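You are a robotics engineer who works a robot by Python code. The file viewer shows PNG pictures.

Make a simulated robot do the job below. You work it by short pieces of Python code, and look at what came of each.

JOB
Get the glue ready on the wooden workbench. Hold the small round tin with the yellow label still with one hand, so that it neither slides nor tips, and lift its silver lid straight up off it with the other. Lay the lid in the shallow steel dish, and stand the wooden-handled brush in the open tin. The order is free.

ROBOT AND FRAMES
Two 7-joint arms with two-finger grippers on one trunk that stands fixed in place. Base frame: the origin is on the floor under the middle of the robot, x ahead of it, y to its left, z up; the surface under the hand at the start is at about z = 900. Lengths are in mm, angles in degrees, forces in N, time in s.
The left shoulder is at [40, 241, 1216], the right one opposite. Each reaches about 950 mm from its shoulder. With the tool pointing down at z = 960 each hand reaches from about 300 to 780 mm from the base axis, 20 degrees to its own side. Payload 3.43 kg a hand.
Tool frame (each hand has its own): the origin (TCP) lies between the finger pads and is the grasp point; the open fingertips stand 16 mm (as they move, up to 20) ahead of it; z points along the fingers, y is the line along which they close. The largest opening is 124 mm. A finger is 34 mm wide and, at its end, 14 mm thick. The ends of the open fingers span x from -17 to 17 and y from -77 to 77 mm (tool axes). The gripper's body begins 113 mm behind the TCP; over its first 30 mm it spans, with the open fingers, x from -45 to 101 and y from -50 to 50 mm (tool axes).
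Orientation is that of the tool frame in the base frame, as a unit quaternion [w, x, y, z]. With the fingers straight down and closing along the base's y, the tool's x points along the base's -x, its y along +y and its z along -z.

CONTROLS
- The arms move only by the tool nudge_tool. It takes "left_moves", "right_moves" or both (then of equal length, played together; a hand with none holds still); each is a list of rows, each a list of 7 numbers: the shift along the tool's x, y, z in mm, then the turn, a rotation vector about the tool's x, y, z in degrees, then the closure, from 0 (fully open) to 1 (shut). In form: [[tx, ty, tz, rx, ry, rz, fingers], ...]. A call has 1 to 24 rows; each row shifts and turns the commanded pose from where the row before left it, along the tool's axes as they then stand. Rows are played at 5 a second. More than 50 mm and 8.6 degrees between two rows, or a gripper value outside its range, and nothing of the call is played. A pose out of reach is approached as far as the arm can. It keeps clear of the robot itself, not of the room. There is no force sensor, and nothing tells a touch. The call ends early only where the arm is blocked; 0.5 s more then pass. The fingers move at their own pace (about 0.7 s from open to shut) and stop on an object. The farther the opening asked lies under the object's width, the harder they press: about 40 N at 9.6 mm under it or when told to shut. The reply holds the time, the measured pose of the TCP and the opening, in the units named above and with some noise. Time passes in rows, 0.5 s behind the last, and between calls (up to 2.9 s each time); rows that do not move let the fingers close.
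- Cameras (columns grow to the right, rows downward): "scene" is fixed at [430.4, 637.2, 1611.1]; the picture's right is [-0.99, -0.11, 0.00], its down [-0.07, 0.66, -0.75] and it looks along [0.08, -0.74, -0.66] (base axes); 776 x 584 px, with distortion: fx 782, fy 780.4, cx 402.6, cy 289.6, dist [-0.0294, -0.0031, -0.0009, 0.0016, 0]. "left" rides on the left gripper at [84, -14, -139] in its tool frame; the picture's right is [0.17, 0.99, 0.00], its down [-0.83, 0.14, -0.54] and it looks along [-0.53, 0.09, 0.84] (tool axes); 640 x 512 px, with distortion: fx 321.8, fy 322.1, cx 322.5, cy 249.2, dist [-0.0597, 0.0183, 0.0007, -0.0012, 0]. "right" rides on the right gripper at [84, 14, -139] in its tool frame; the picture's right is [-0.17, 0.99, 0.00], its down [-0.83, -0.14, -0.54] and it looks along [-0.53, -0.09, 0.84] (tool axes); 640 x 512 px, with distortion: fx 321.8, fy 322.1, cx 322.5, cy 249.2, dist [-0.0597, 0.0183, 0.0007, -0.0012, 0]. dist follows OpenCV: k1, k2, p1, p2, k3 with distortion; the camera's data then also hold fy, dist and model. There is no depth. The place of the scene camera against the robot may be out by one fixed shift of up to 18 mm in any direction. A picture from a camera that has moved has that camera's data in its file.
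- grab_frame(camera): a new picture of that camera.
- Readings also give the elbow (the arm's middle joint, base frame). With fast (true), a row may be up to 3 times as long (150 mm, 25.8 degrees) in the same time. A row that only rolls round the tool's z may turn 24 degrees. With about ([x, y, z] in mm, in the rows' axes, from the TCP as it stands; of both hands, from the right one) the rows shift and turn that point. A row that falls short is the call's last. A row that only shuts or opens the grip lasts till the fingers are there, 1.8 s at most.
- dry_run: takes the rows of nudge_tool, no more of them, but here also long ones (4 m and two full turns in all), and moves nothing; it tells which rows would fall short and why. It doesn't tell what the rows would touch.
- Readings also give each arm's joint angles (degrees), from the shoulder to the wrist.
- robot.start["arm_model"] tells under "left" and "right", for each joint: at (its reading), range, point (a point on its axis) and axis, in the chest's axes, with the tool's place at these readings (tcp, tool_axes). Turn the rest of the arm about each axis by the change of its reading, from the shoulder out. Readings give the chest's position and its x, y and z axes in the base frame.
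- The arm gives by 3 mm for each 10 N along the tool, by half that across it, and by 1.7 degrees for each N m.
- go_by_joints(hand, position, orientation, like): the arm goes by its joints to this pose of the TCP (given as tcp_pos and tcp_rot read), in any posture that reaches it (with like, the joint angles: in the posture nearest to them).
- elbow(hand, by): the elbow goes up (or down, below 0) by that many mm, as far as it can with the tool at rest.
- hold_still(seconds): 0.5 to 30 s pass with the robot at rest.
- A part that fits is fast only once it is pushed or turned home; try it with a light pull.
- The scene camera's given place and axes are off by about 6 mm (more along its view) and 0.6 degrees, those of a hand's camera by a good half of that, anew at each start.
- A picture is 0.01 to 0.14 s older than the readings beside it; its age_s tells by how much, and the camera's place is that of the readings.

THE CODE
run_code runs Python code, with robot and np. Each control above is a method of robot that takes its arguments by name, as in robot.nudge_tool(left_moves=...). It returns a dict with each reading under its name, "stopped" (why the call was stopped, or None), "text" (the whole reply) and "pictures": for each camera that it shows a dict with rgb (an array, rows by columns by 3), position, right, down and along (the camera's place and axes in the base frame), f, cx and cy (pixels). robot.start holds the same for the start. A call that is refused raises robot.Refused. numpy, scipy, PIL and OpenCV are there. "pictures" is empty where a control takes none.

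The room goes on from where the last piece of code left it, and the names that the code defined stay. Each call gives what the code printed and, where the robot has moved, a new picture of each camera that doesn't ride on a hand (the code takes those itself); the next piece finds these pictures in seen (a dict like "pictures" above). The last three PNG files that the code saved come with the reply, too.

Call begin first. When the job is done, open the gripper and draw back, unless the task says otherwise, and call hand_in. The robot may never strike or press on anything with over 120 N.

Request:
begin()

```text
The code runs in /workdir/runs/start0.
clock: 0.0
left_tcp_pos: [278.1, 196.4, 1291.1]
left_tcp_rot: [-0.001, -0.081, 0.997, -0.002]
left_gripper_width: 124.0
left_joint angles: [126.1, 47.7, -69.3, 120.7, -101.6, 148.7, -142.8]
left_elbow: [249.7, 492.8, 1381.3]
right_tcp_pos: [327.5, -94.1, 1182.9]
right_tcp_rot: [0.001, -0.08, 0.997, 0.002]
right_gripper_width: 124.2
right_joint angles: [113.5, 33.8, -75.9, 123.8, -101.8, 124.8, -137.4]
right_elbow: [329.8, -422.8, 1349.9]
chest position: [-0.4, 1.4, 1215.7]
chest axes: [[1.0, 0.0, 0.0], [0.0, 1.0, 0.0], [0.0, 0.0, 1.0]]
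at 0 s; pictures: scene
```

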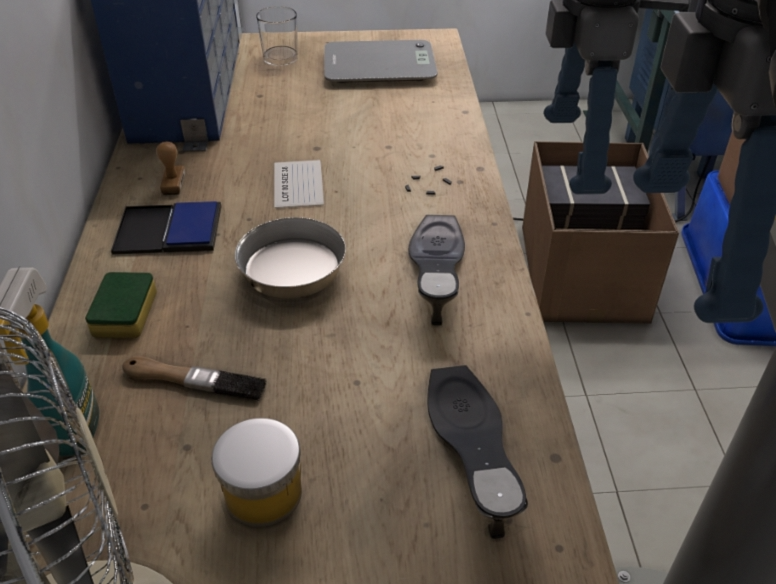

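```python
import numpy as np, cv2
from PIL import Image
s=robot.start
for k,v in s.items():
    if k not in('pictures','text'): print(k,v)
p=s['pictures']['scene']; print({k:v for k,v in p.items() if k!='rgb'})
for c in ['left','right']:
    r=robot.grab_frame(camera=c)
    p=r['pictures'][c]; print({k:v for k,v in p.items() if k!='rgb'})
    Image.fromarray(p['rgb']).resize((1280,1024),Image.LANCZOS).save(c+'.png')
Image.fromarray(s['pictures']['scene']['rgb']).resize((1552,1168),Image.LANCZOS).save('scene.png')
```

```text
stopped None
clock 0.0
left_tcp_pos [278.1, 196.4, 1291.1]
left_tcp_rot [-0.001, -0.081, 0.997, -0.002]
left_gripper_width 124.0
left_joint angles [126.1, 47.7, -69.3, 120.7, -101.6, 148.7, -142.8]
left_elbow [249.7, 492.8, 1381.3]
right_tcp_pos [327.5, -94.1, 1182.9]
right_tcp_rot [0.001, -0.08, 0.997, 0.002]
right_gripper_width 124.2
right_joint angles [113.5, 33.8, -75.9, 123.8, -101.8, 124.8, -137.4]
right_elbow [329.8, -422.8, 1349.9]
chest position [-0.4, 1.4, 1215.7]
chest axes [[1.0, 0.0, 0.0], [0.0, 1.0, 0.0], [0.0, 0.0, 1.0]]
arm_model {'left': {'at': [126.05, 47.66, -69.28, 120.74, -101.56, 148.71, -142.81], 'range': [[-66.0, 170.0], [-23.0, 147.0], [-147.0, 147.0], [2.0, 144.0], [-164.0, 164.0], [-164.0, 164.0], [-172.0, 172.0]], 'point': [[40.0, 168.3, 0.0], [40.0, 241.2, 0.0], [99.8, 322.5, 43.6], [250.4, 492.3, 166.8], [273.1, 404.2, 230.4], [278.3, 196.2, 319.3], [278.2, 196.1, 264.3]], 'axis': [[0.0, -1.0, 0.0], [-0.5886, 0.0, 0.8085], [-0.5445, -0.7391, -0.3964], [0.7619, -0.2383, -0.6023], [-0.0231, 0.9193, -0.3929], [0.4053, 0.7669, 0.4976], [0.0016, 0.0026, 1.0]], 'slides': [False, False, False, False, False, False, False], 'tcp': [277.9, 195.6, 74.3], 'tool_axes': [[-0.9867, -0.1623, 0.002], [-0.1623, 0.9867, -0.0023], [-0.0016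, -0.0026, -1.0]]}, 'right': {'at': [113.52, 33.83, -75.95, 123.84, -101.81, 124.78, -137.4], 'range': [[-66.0, 170.0], [-23.0, 147.0], [-147.0, 147.0], [2.0, 144.0], [-164.0, 164.0], [-164.0, 164.0], [-172.0, 172.0]], 'point': [[40.0, -168.4, 0.0], [40.0, -241.3, 0.0], [123.7, -302.4, 36.4], [331.4, -420.0, 135.1], [348.2, -316.2, 170.4], [327.1, -94.6, 211.0], [327.0, -94.5, 156.0]], 'axis': [[0.0, -1.0, 0.0], [0.399, 0.0, -0.9169], [0.7617, -0.5568, 0.3315], [-0.5111, -0.2017, 0.8355], [-0.0933, 0.9793, 0.1794], [-0.6803, 0.5372, -0.4986], [-0.0009, 0.0018, -1.0]], 'slides': [False, False, False, False, False, False, False], 'tcp': [326.9, -94.1, -34.0], 'tool_axes': [[-0.9873, -0.1586, 0.0006], [-0.1586, 0.9873, 0.0019], [-0.0009, 0.0018, -1.0]]}}
{'position': array([ 430.4,  637.2, 1611.1]), 'right': array([-0.994 , -0.1092,  0.    ]), 'down': array([-0.0724,  0.6591, -0.7486]), 'along': array([ 0.0818, -0.7441, -0.663 ]), 'f': 782.0, 'cx': 402.6, 'cy': 289.6, 'fy': 780.4, 'dist': array([-0.0294, -0.0031, -0.0009,  0.0016,  0.    ]), 'model': 'radial', 'age_s': 0.043}
{'position': array([ 197.2,  167.7, 1428.4]), 'right': array([-0.3233,  0.9463, -0.0029]), 'down': array([0.7984, 0.2744, 0.5359]), 'along': array([ 0.5079,  0.1709, -0.8443]), 'f': 321.8, 'cx': 322.5, 'cy': 249.2, 'fy': 322.1, 'dist': array([-0.0597,  0.0183,  0.0007, -0.0012,  0.    ]), 'model': 'radial', 'age_s': 0.032}
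{'position': array([ 240.9,  -94.1, 1321. ]), 'right': array([8.8e-03, 1.0e+00, 8.0e-04]), 'down': array([ 0.8424, -0.0078,  0.5387]), 'along': array([ 0.5387, -0.0041, -0.8425]), 'f': 321.8, 'cx': 322.5, 'cy': 249.2, 'fy': 322.1, 'dist': array([-0.0597,  0.0183,  0.0007, -0.0012,  0.    ]), 'model': 'radial', 'age_s': 0.023}
at 0 s; pictures: left.png, right.png, scene.png
```

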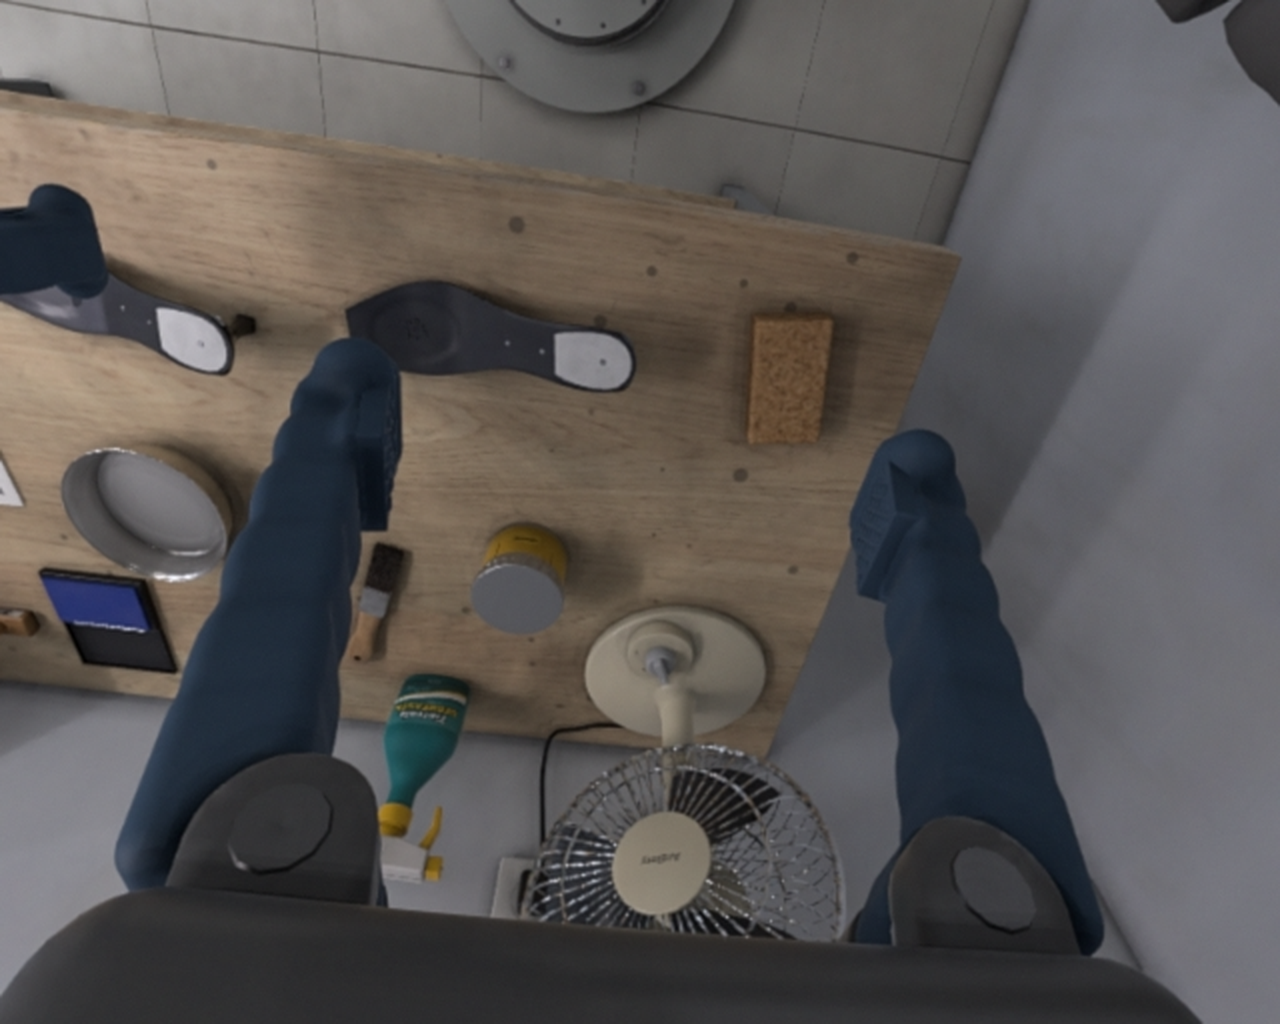

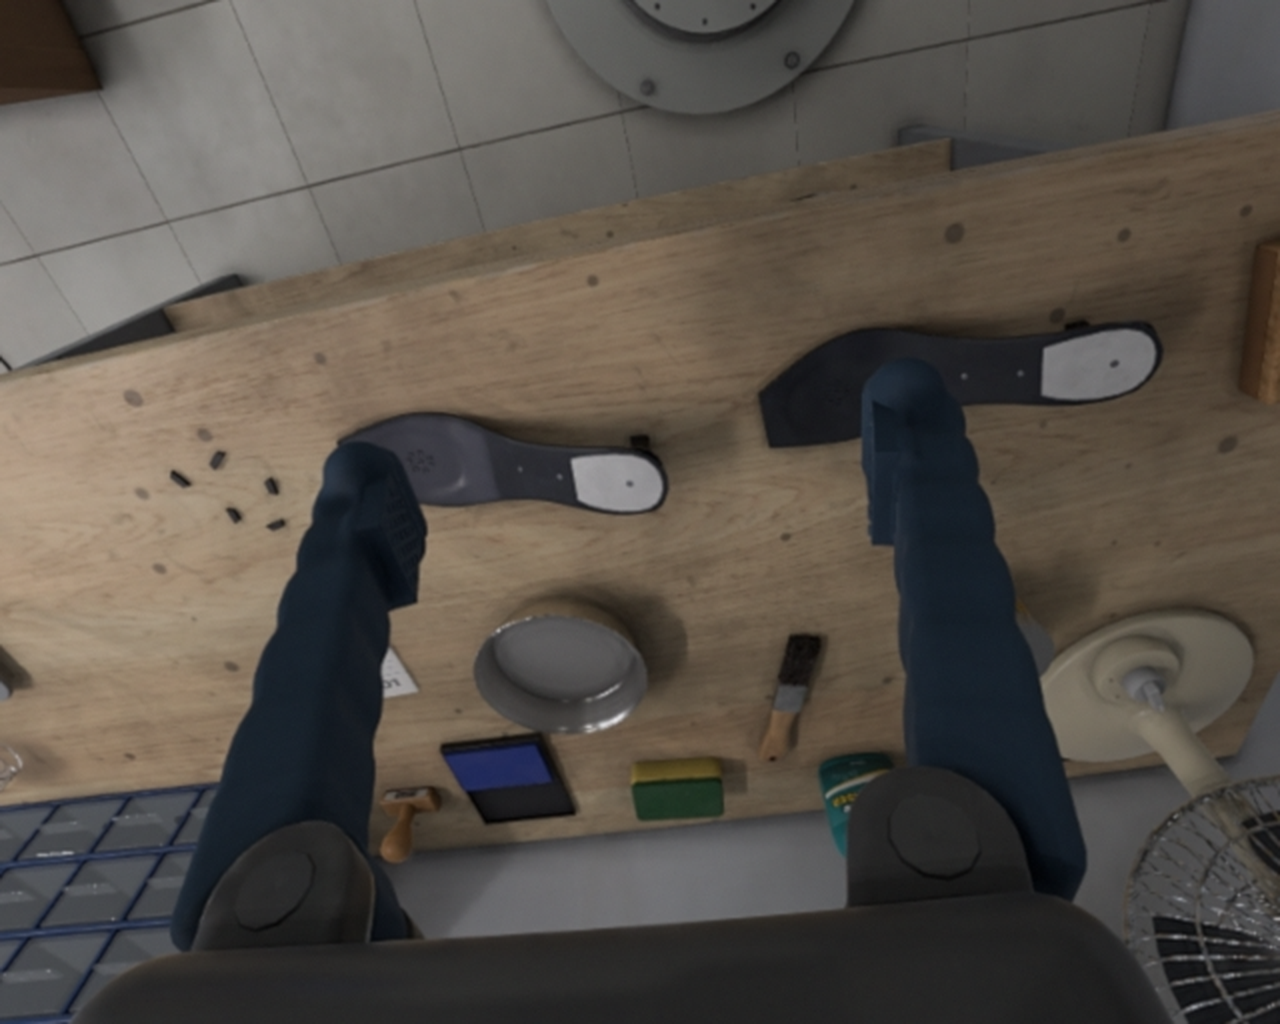

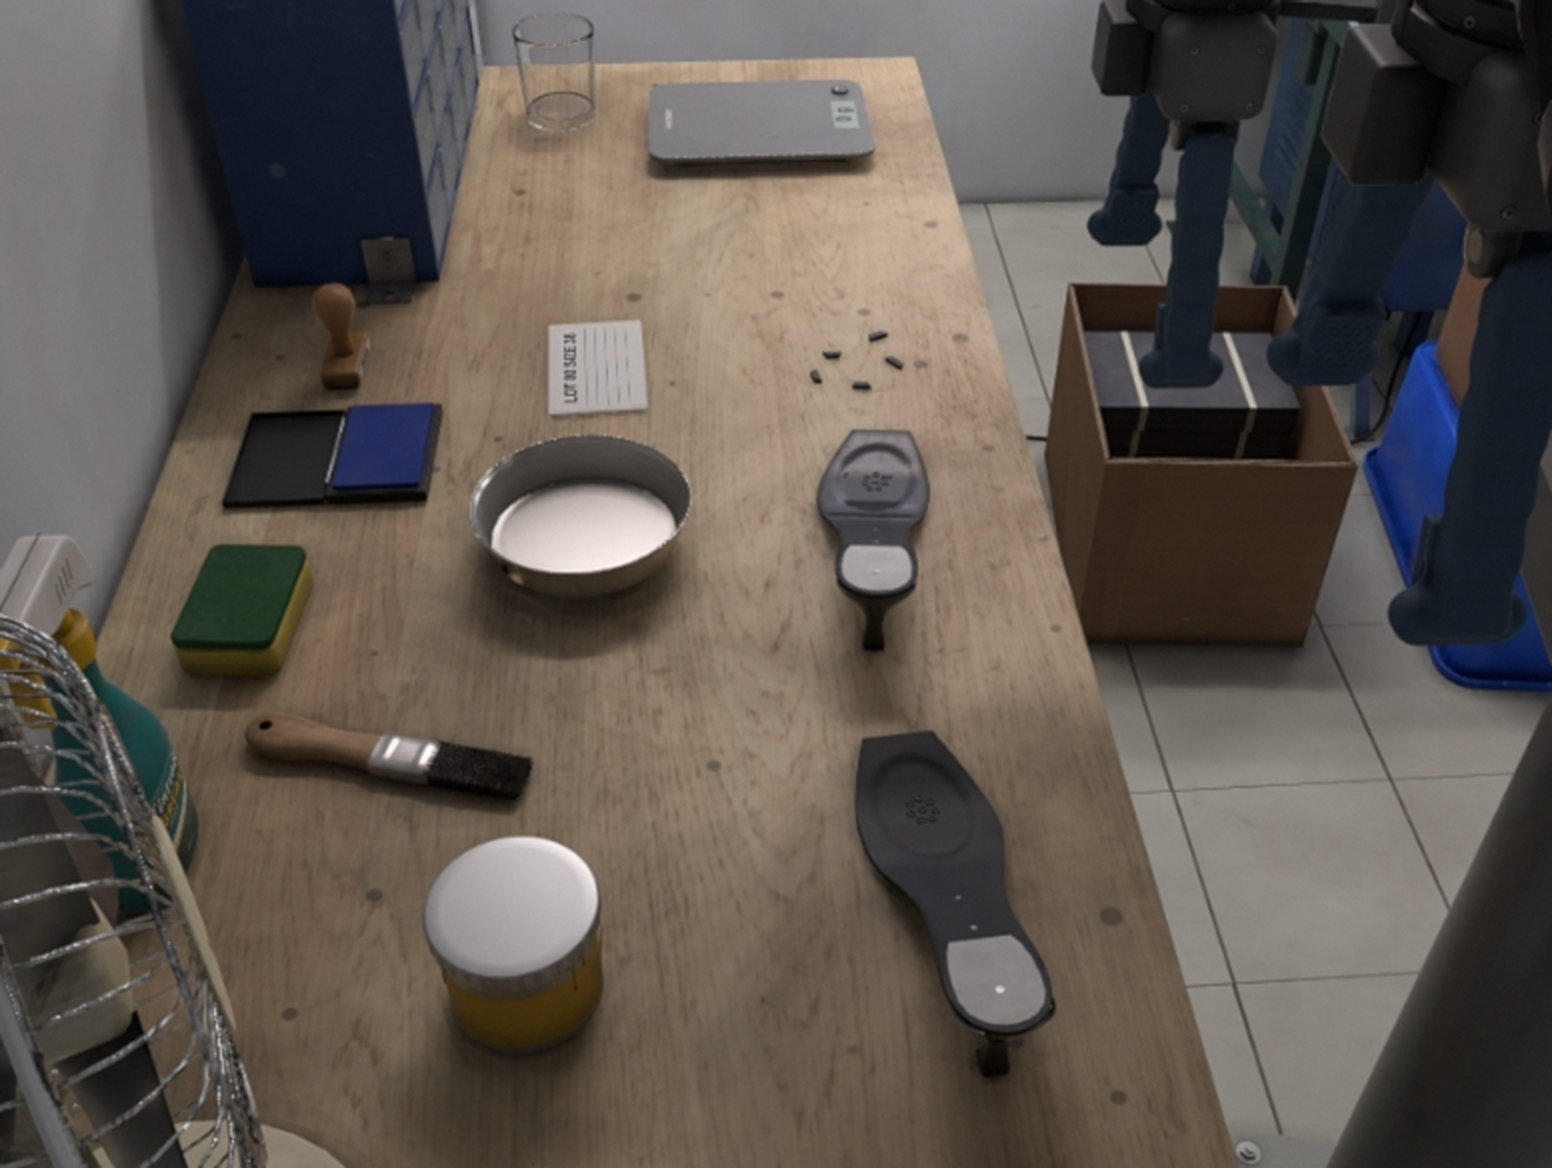

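```python
from scipy.spatial.transform import Rotation as Rot
np.set_printoptions(precision=1,suppress=True,linewidth=150)
def Kd(p): return np.array([[p['f'],0,p['cx']],[0,p.get('fy',p['f']),p['cy']],[0,0,1.]]), np.array(p['dist'],float)
def camR(p):
    M=np.array([p['right'],p['down'],p['along']],float).T
    u,_,vt=np.linalg.svd(M); return u@vt
def ray(p,uv):
    K,d=Kd(p); n=cv2.undistortPointsIter(np.array([[uv]],float),K,d,None,None,(3,100,1e-9))[0,0] if hasattr(cv2,'undistortPointsIter') else cv2.undistortPoints(np.array([[uv]],float),K,d)[0,0]
    v=camR(p)@np.array([n[0],n[1],1.]); return np.array(p['position'],float),v/np.linalg.norm(v)
def onz(p,uv,z):
    o,v=ray(p,uv); return o+v*(z-o[2])/v[2]
def proj(p,X):
    K,d=Kd(p); Xc=(np.atleast_2d(X)-p['position'])@camR(p)
    return cv2.projectPoints(Xc.astype(float),np.zeros(3),np.zeros(3),K,d)[0][:,0]
def tri(*obs):
    A=np.zeros((3,3));b=np.zeros(3);rs=[]
    for p,uv in obs:
        o,v=ray(p,uv);M=np.eye(3)-np.outer(v,v);A+=M;b+=M@o;rs.append((o,M))
    X=np.linalg.solve(A,b); return X,np.array([np.linalg.norm(M@(X-o)) for o,M in rs])
S0=s['pictures']['scene']
L0=robot.grab_frame(camera='left')['pictures']['left']
R0=robot.grab_frame(camera='right')['pictures']['right']
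h=lambda u,v:((u-0.5)/2,(v-0.5)/2)
print('knot1',tri((S0,h(1111,916)),(L0,h(517,225)),(R0,h(954,233))))
print('knot2',tri((S0,h(1118,1097)),(L0,h(652,271)),(R0,h(1124,235))))
print('knot3',tri((S0,h(1056,628)),(L0,h(211,164)),(R0,h(593,281))))
print('heel1',tri((S0,h(1000,989)),(L0,h(603,362)),(R0,h(1115,363))))
print('heel2',tri((S0,h(876,571)),(L0,h(200,344)),(R0,h(630,484))))
print('lid',tri((S0,h(513,907)),(L0,h(517,598))))
print('bristle',tri((S0,h(527,777)),(L0,h(390,546)),(R0,h(805,636))))
print('handle',tri((S0,h(248,735)),(L0,h(360,659)),(R0,h(772,759))))
print('dish',tri((S0,h(581,503)),(L0,h(146,515)),(R0,h(561,672))))
for n,uv in dict(fanhub=(662,863),fanbase=(675,670)).items(): print(n,ray(L0,h(*uv)), onz(L0,h(*uv),910))
print('fan neck',tri((L0,h(660,662)),(R0,h(1143,686))))
def crop(p,box,k,name):
    im=Image.fromarray(p['rgb']).crop(box); im.resize((im.width*k,im.height*k),Image.BICUBIC).save(name)
crop(S0,(110,340,330,540),5,'a.png')
crop(L0,(160,240,320,360),7,'b.png')
```

```text
knot1 (array([315. ,  99. , 896.6]), array([4.6, 4.3, 1.4]))
knot2 (array([314.8, 210.3, 896.2]), array([4.9, 4.6, 1.6]))
knot3 (array([ 343.8, -130.5,  898.5]), array([4.3, 4.5, 2.1]))
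heel1 (array([379.5, 192.2, 953.4]), array([4.6, 4.1, 1.5]))
heel2 (array([ 463.6, -108.4,  955.4]), array([4.7, 3.9, 2.4]))
lid (array([626.6, 180.1, 964.2]), array([4.3, 4.3]))
bristle (array([658. ,  44.1, 903.1]), array([6.7, 4.4, 2.9]))
handle (array([836.1,  31.3, 904.4]), array([6.7, 4.6, 3.9]))
dish (array([ 669.7, -175.3,  935.4]), array([7.6, 3.9, 5.8]))
fanhub (array([ 197.2,  167.7, 1428.4]), array([ 0.8,  0.3, -0.5])) [1123.4  509.6  910. ]
fanbase (array([ 197.2,  167.7, 1428.4]), array([ 0.7,  0.3, -0.7])) [718.8 380.3 910. ]
fan neck (array([682.6, 347.7, 942.5]), array([2., 2.]))
at 0 s; pictures: a.png, b.png
```

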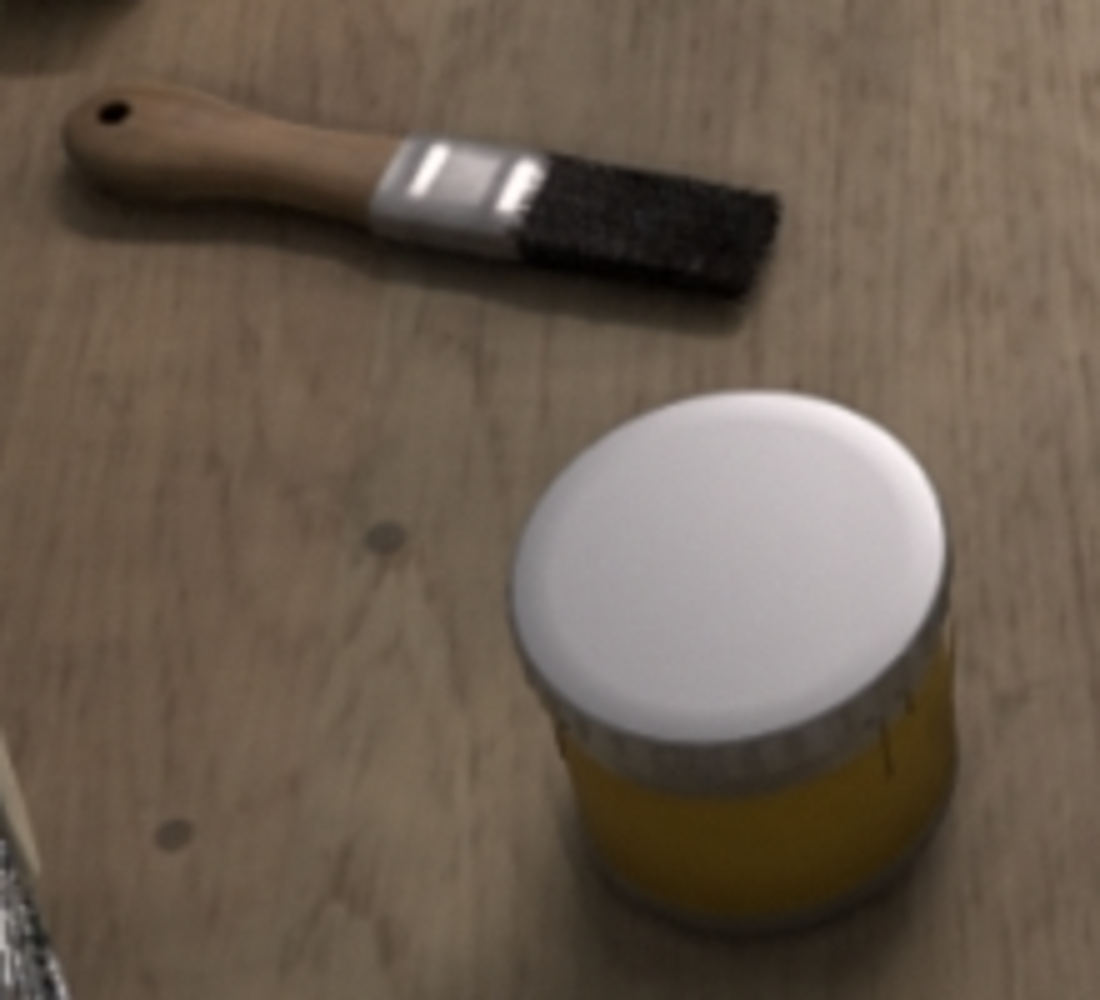

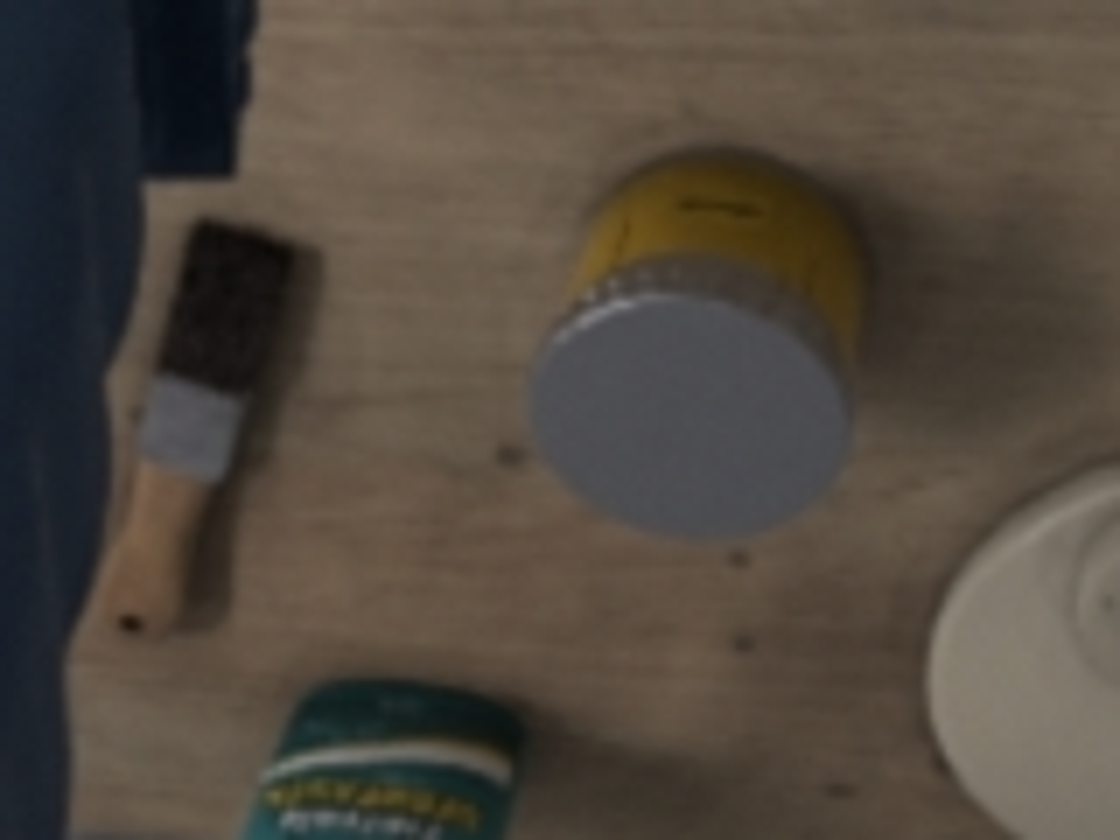

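```python
from scipy.spatial.transform import Slerp
last=dict(robot.grab_frame(camera='scene'))
print(last.keys())
G={'left':0.,'right':0.}
def q2R(q): return Rot.from_quat([q[1],q[2],q[3],q[0]]).as_matrix()
def R2q(R):
    q=Rot.from_matrix(R).as_quat(); return [float(q[3]),float(q[0]),float(q[1]),float(q[2])]
def pose(hn): return np.array(last[hn+'_tcp_pos'],float),q2R(last[hn+'_tcp_rot'])
def ori(yaw=0,tilt=0,roll=0):
    # tool down (x -> -X, y -> +Y); tilt swings the fingers forward; yaw about base z; roll about tool z
    D=np.diag([-1.,1,-1])
    return Rot.from_euler('z',yaw,degrees=True).as_matrix()@Rot.from_euler('y',-tilt,degrees=True).as_matrix()@D@Rot.from_euler('z',roll,degrees=True).as_matrix()
def mkrows(P0,R0_,P1,R1,g,step=30,ast=6,n=None):
    P1=np.array(P1,float)
    ang=np.degrees(Rot.from_matrix(R0_.T@R1).magnitude())
    if n is None: n=max(1,int(np.ceil(max(np.linalg.norm(P1-P0)/step,ang/ast))))
    sl=Slerp([0,1],Rot.from_matrix([R0_,R1])); rows=[];Pp,Rp=P0,R0_
    for i in range(1,n+1):
        t=i/n;P=P0+(P1-P0)*t;R=sl(t).as_matrix()
        rows.append([float(x) for x in (*(Rp.T@(P-Pp)),*Rot.from_matrix(Rp.T@R).as_rotvec(degrees=True),g)]);Pp,Rp=P,R
    return rows
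def show(r=None):
    r=r or last
    for hn in('left','right'):
        R=q2R(r[hn+'_tcp_rot'])
        print(hn,r[hn+'_tcp_pos'],'z',np.round(R[:,2],3).tolist(),'y',np.round(R[:,1],3).tolist(),'w',r[hn+'_gripper_width'],'elb',r[hn+'_elbow'],'j',r[hn+'_joint angles'])
def play(hn,rows):
    global last
    for i in range(0,len(rows),24):
        r=robot.nudge_tool(**{hn+'_moves':rows[i:i+24]}); last.update(r)
        if r['stopped']: print('STOPPED',r['stopped'],r['text']); return False
    return True
def move(hn,P,R=None,step=30,ast=6):
    P0,R0_=pose(hn)
    if R is None:R=R0_
    ok=play(hn,mkrows(P0,R0_,P,R,G[hn],step,ast))
    P2,R2=pose(hn)
    print(hn,'at',P2,'err',P2-np.array(P),'ang err %.1f'%np.degrees(Rot.from_matrix(R2.T@R).magnitude()),'w',last[hn+'_gripper_width'])
    return ok
def dry(hn,wps):
    P0,R0_=pose(hn);rows=[]
    for P,R in wps:
        rows+=mkrows(P0,R0_,P,R,G[hn],n=1);P0,R0_=np.array(P,float),R
    r=robot.dry_run(**{hn+'_moves':rows}); print(r['text']); return r
def grip(hn,g):
    G[hn]=g; play(hn,[[0,0,0,0,0,0,g]]); print(hn,'w',last[hn+'_gripper_width'])
PICS={}
def snap(c,name,k=2,save=True):
    r=robot.grab_frame(camera=c); p=dict(r['pictures'][c]); last.update({a:b for a,b in r.items() if a!='pictures'})
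    p['cam']=c
    if c!='scene': p['tcp']=pose(c)
    PICS[name]=p
    if save:
        im=Image.fromarray(p['rgb']); im.resize((im.width*k,im.height*k),Image.BICUBIC).save(name+'.png')
    return p
snap('left','L0',save=False);snap('right','R0',save=False);snap('scene','S0',save=False)
show()
dry('right',[([470,-60,1180],ori(20,20))])
dry('left',[([400,200,1250],ori(0,30))])
```

```text
dict_keys(['stopped', 'text', 'taken', 'pictures'])
Traceback (most recent call last):
  File "code3", line 57, in <module>
    snap('left','L0',save=False);snap('right','R0',save=False);snap('scene','S0',save=False)
    ~~~~^^^^^^^^^^^^^^^^^^^^^^^^
  File "code3", line 52, in snap
    if c!='scene': p['tcp']=pose(c)
                            ~~~~^^^
  File "code3", line 9, in pose
    def pose(hn): return np.array(last[hn+'_tcp_pos'],float),q2R(last[hn+'_tcp_rot'])
                                  ~~~~^^^^^^^^^^^^^^^
KeyError: 'left_tcp_pos'
at 0 s; pictures: none, as the robot has not moved
```

```python
print(last['text'],last['taken'])
last.update({k:v for k,v in s.items() if k!='pictures'})
snap('left','L0',save=False);snap('right','R0',save=False);snap('scene','S0',save=False)
show()
dry('right',[([470,-60,1180],ori(20,20))])
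dry('left',[([400,200,1250],ori(0,30))])
```

```text
taken 
left [278.1, 196.4, 1291.1] z [-0.002, -0.004, -1.0] y [-0.161, 0.987, -0.004] w 124.0 elb [249.7, 492.8, 1381.3] j [126.1, 47.7, -69.3, 120.7, -101.6, 148.7, -142.8]
right [327.5, -94.1, 1182.9] z [0.002, 0.004, -1.0] y [-0.159, 0.987, 0.004] w 124.2 elb [329.8, -422.8, 1349.9] j [113.5, 33.8, -75.9, 123.8, -101.8, 124.8, -137.4]
every row is in reach
every row is in reach
at 0 s; pictures: scene
```

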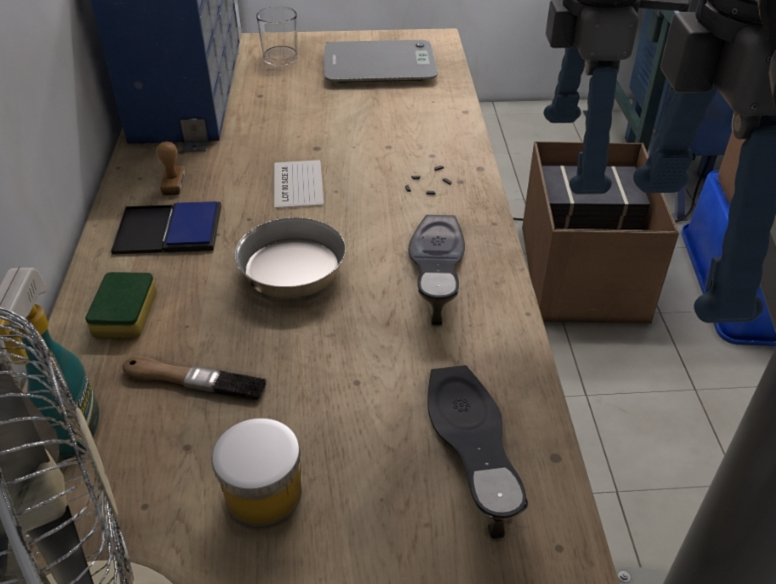

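```python
move('right',[470,-100,1160],ori(40,25)); snap('right','R1')
move('left',[380,230,1250],ori(0,35)); snap('left','L1')
show()
```

```text
right at [ 470.6 -100.8 1158. ] err [ 0.6 -0.8 -2. ] ang err 0.4 w 124.2
left at [ 378.9  228.6 1247. ] err [-1.1 -1.4 -3. ] ang err 0.1 w 124.0
left [378.9, 228.6, 1247.0] z [0.572, -0.002, -0.82] y [0.001, 1.0, -0.002] w 124.0 elb [205.2, 541.6, 1339.3] j [124.1, 60.0, -72.8, 138.9, -122.3, 126.1, -144.4]
right [470.2, -100.9, 1158.2] z [0.325, 0.266, -0.908] y [-0.642, 0.767, -0.005] w 124.2 elb [307.8, -476.7, 1301.5] j [106.3, 44.9, -79.6, 121.8, -115.0, 99.8, -171.2]
at 4 s; pictures: scene, R1.png, L1.png
```

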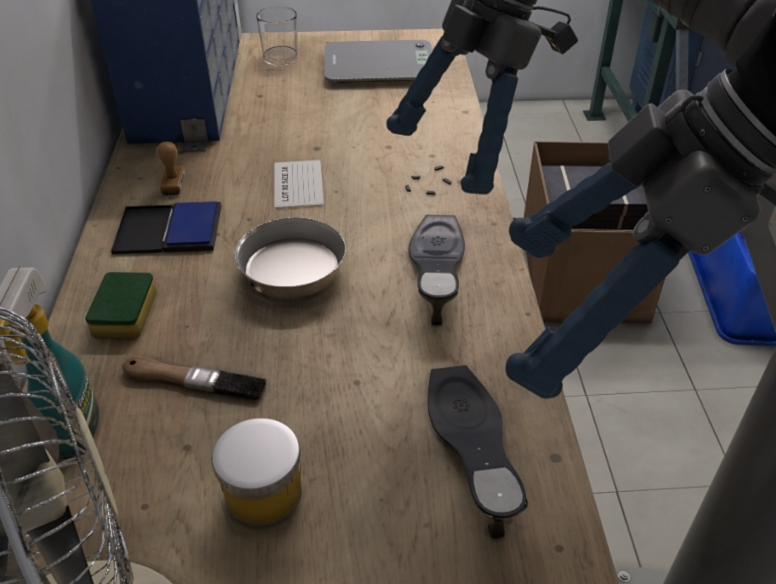

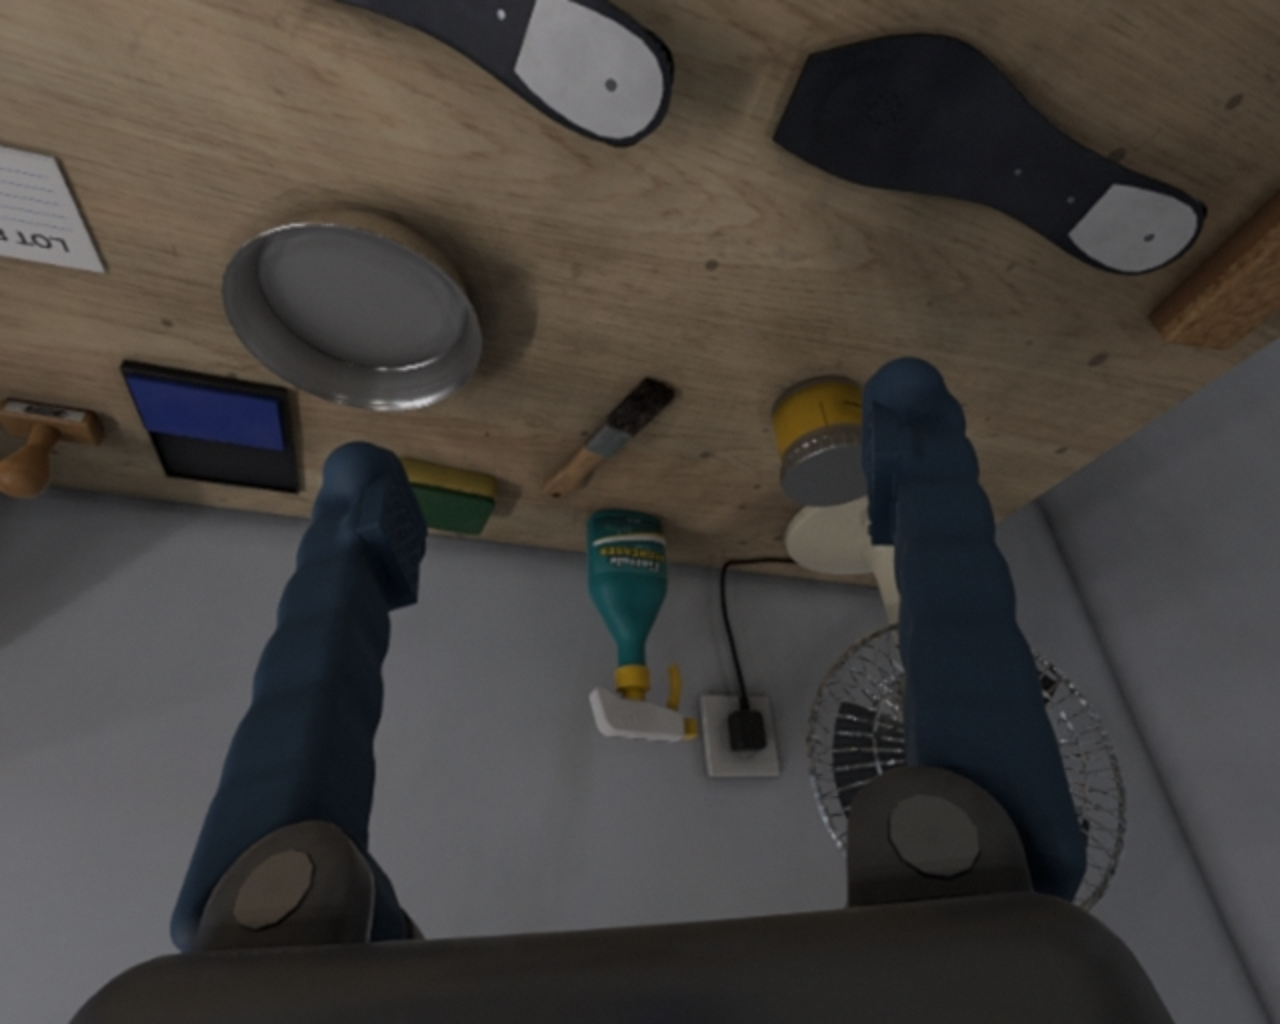

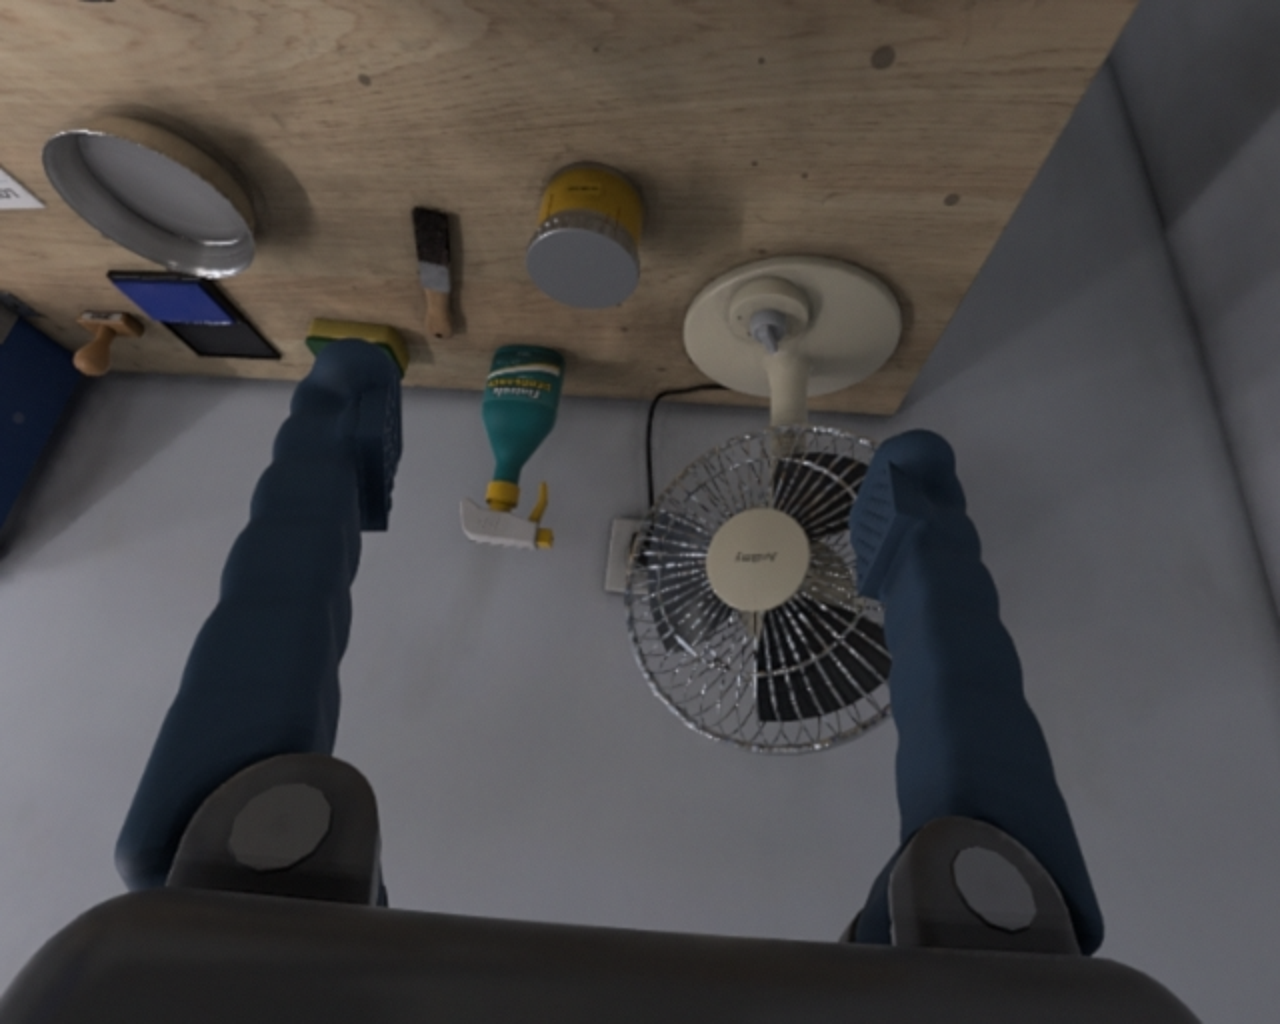

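```python
from scipy.optimize import least_squares
P=PICS
print('hub',tri((P['L0'],h(662,863)),(P['L1'],h(758,559))))
print('nozzle',tri((P['L0'],h(440,868)),(P['L1'],h(551,539)),(P['R1'],h(696,729))))
print('collar',tri((P['L0'],h(394,820)),(P['L1'],h(502,494)),(P['R1'],h(632,680)),(P['S0'],h(70,640))))
print('sprayback',tri((P['L1'],h(465,530)),(P['R1'],h(600,730)),(P['S0'],h(50,540))))
print('lid',tri((P['L0'],h(517,598)),(P['L1'],h(583,267)),(P['S0'],h(513,907))))
rim={'L0':[(524,905),(560,820),(620,768),(700,745),(780,775),(830,840),(845,905)],
'L1':[(626,590),(650,510),(720,445),(800,427),(650,685),(720,741),(780,753),(850,738)],
'R1':[(808,750),(825,680),(870,635),(825,830),(1070,675),(1110,740),(1126,810),(1110,880)],
'R0':[(1125,900),(1160,820),(1230,783),(1140,1000)]}
def circ(c,n,r,N=360):
    n=np.array(n,float);n/=np.linalg.norm(n);a=np.cross(n,[0.3,0.5,0.81]);a/=np.linalg.norm(a);b=np.cross(n,a)
    t=np.linspace(0,2*np.pi,N,endpoint=False)[:,None];return np.array(c)+r*(np.cos(t)*a+np.sin(t)*b)
def f(x):
    C=circ(x[:3],[-1,x[3],x[4]],x[5],1500);res=[]
    for k,pts in rim.items():
        U=proj(P[k],C)
        for q in pts: res.append(np.min(np.linalg.norm(U-h(*q),axis=1)))
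    return res
o=least_squares(f,[700,350,1200,-0.3,0,130],diff_step=1e-3,x_scale=[1,1,1,.01,.01,1]);print(o.x.round(2).tolist(),np.abs(o.fun).mean())
C=circ(o.x[:3],[-1,o.x[3],o.x[4]],o.x[5],12);print(C)
```

```text
hub (array([ 671.3,  343.8, 1163.3]), array([1.1, 1.1]))
nozzle (array([ 841.7,  183.2, 1112.9]), array([1.7, 2. , 0.9]))
collar (array([ 854.2,  125.3, 1071. ]), array([2. , 2.8, 1.9, 6.3]))
sprayback (array([ 864.9,   96.1, 1113.3]), array([3.7, 1.5, 4.5]))
lid (array([625.6, 182.4, 964.6]), array([3.2, 3.9, 5.9]))
[709.29, 367.66, 1162.32, -0.71, 0.04, 133.59] 0.5891809685061591
[[ 633.9  471.8 1126. ]
 [ 652.8  441.8 1066.6]
 [ 686.9  392.  1032.9]
 [ 727.   335.7 1033.8]
 [ 762.3  287.9 1069.2]
 [ 783.5  261.5 1129.5]
 [ 784.7  263.6 1198.6]
 [ 765.8  293.5 1258. ]
 [ 731.7  343.3 1291.8]
 [ 691.6  399.7 1290.8]
 [ 656.2  447.4 1255.4]
 [ 635.1  473.8 1195.1]]
at 4 s; pictures: none, as the robot has not moved
```

```python
move('right',[560,-120,1100],ori(0,0)); snap('right','R2',save=False)
move('right',[650,-20,1080],ori(30,0)); snap('right','R3')
move('right',[520,-150,1120],ori(-30,15)); snap('right','R4',save=False)
G['left']=0.31
move('left',[480,230,1100],ori(-25,35)); snap('left','L2')
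p=snap('scene','S1')
show()
```

```text
right at [ 560.2 -118.4 1097.6] err [ 0.2  1.6 -2.4] ang err 0.4 w 124.2
right at [ 598.2  -75.5 1091.7] err [-51.8 -55.5  11.7] ang err 16.9 w 124.2
right at [ 517.3 -148.3 1119.8] err [-2.7  1.7 -0.2] ang err 0.5 w 124.2
left at [ 479.4  228.9 1101. ] err [-0.6 -1.1  1. ] ang err 0.3 w 86.3
left [479.4, 228.9, 1101.0] z [0.518, -0.238, -0.821] y [0.423, 0.906, 0.004] w 86.3 elb [193.1, 575.7, 1238.5] j [96.5, 69.9, -80.0, 134.9, -125.9, 87.6, -163.0]
right [517.4, -148.3, 1120.0] z [0.232, -0.131, -0.964] y [0.497, 0.868, 0.001] w 124.2 elb [306.9, -407.8, 1411.1] j [128.4, 31.2, -115.2, 107.9, -104.4, 96.0, -110.1]
at 11 s; pictures: scene, R3.png, L2.png, S1.png
```

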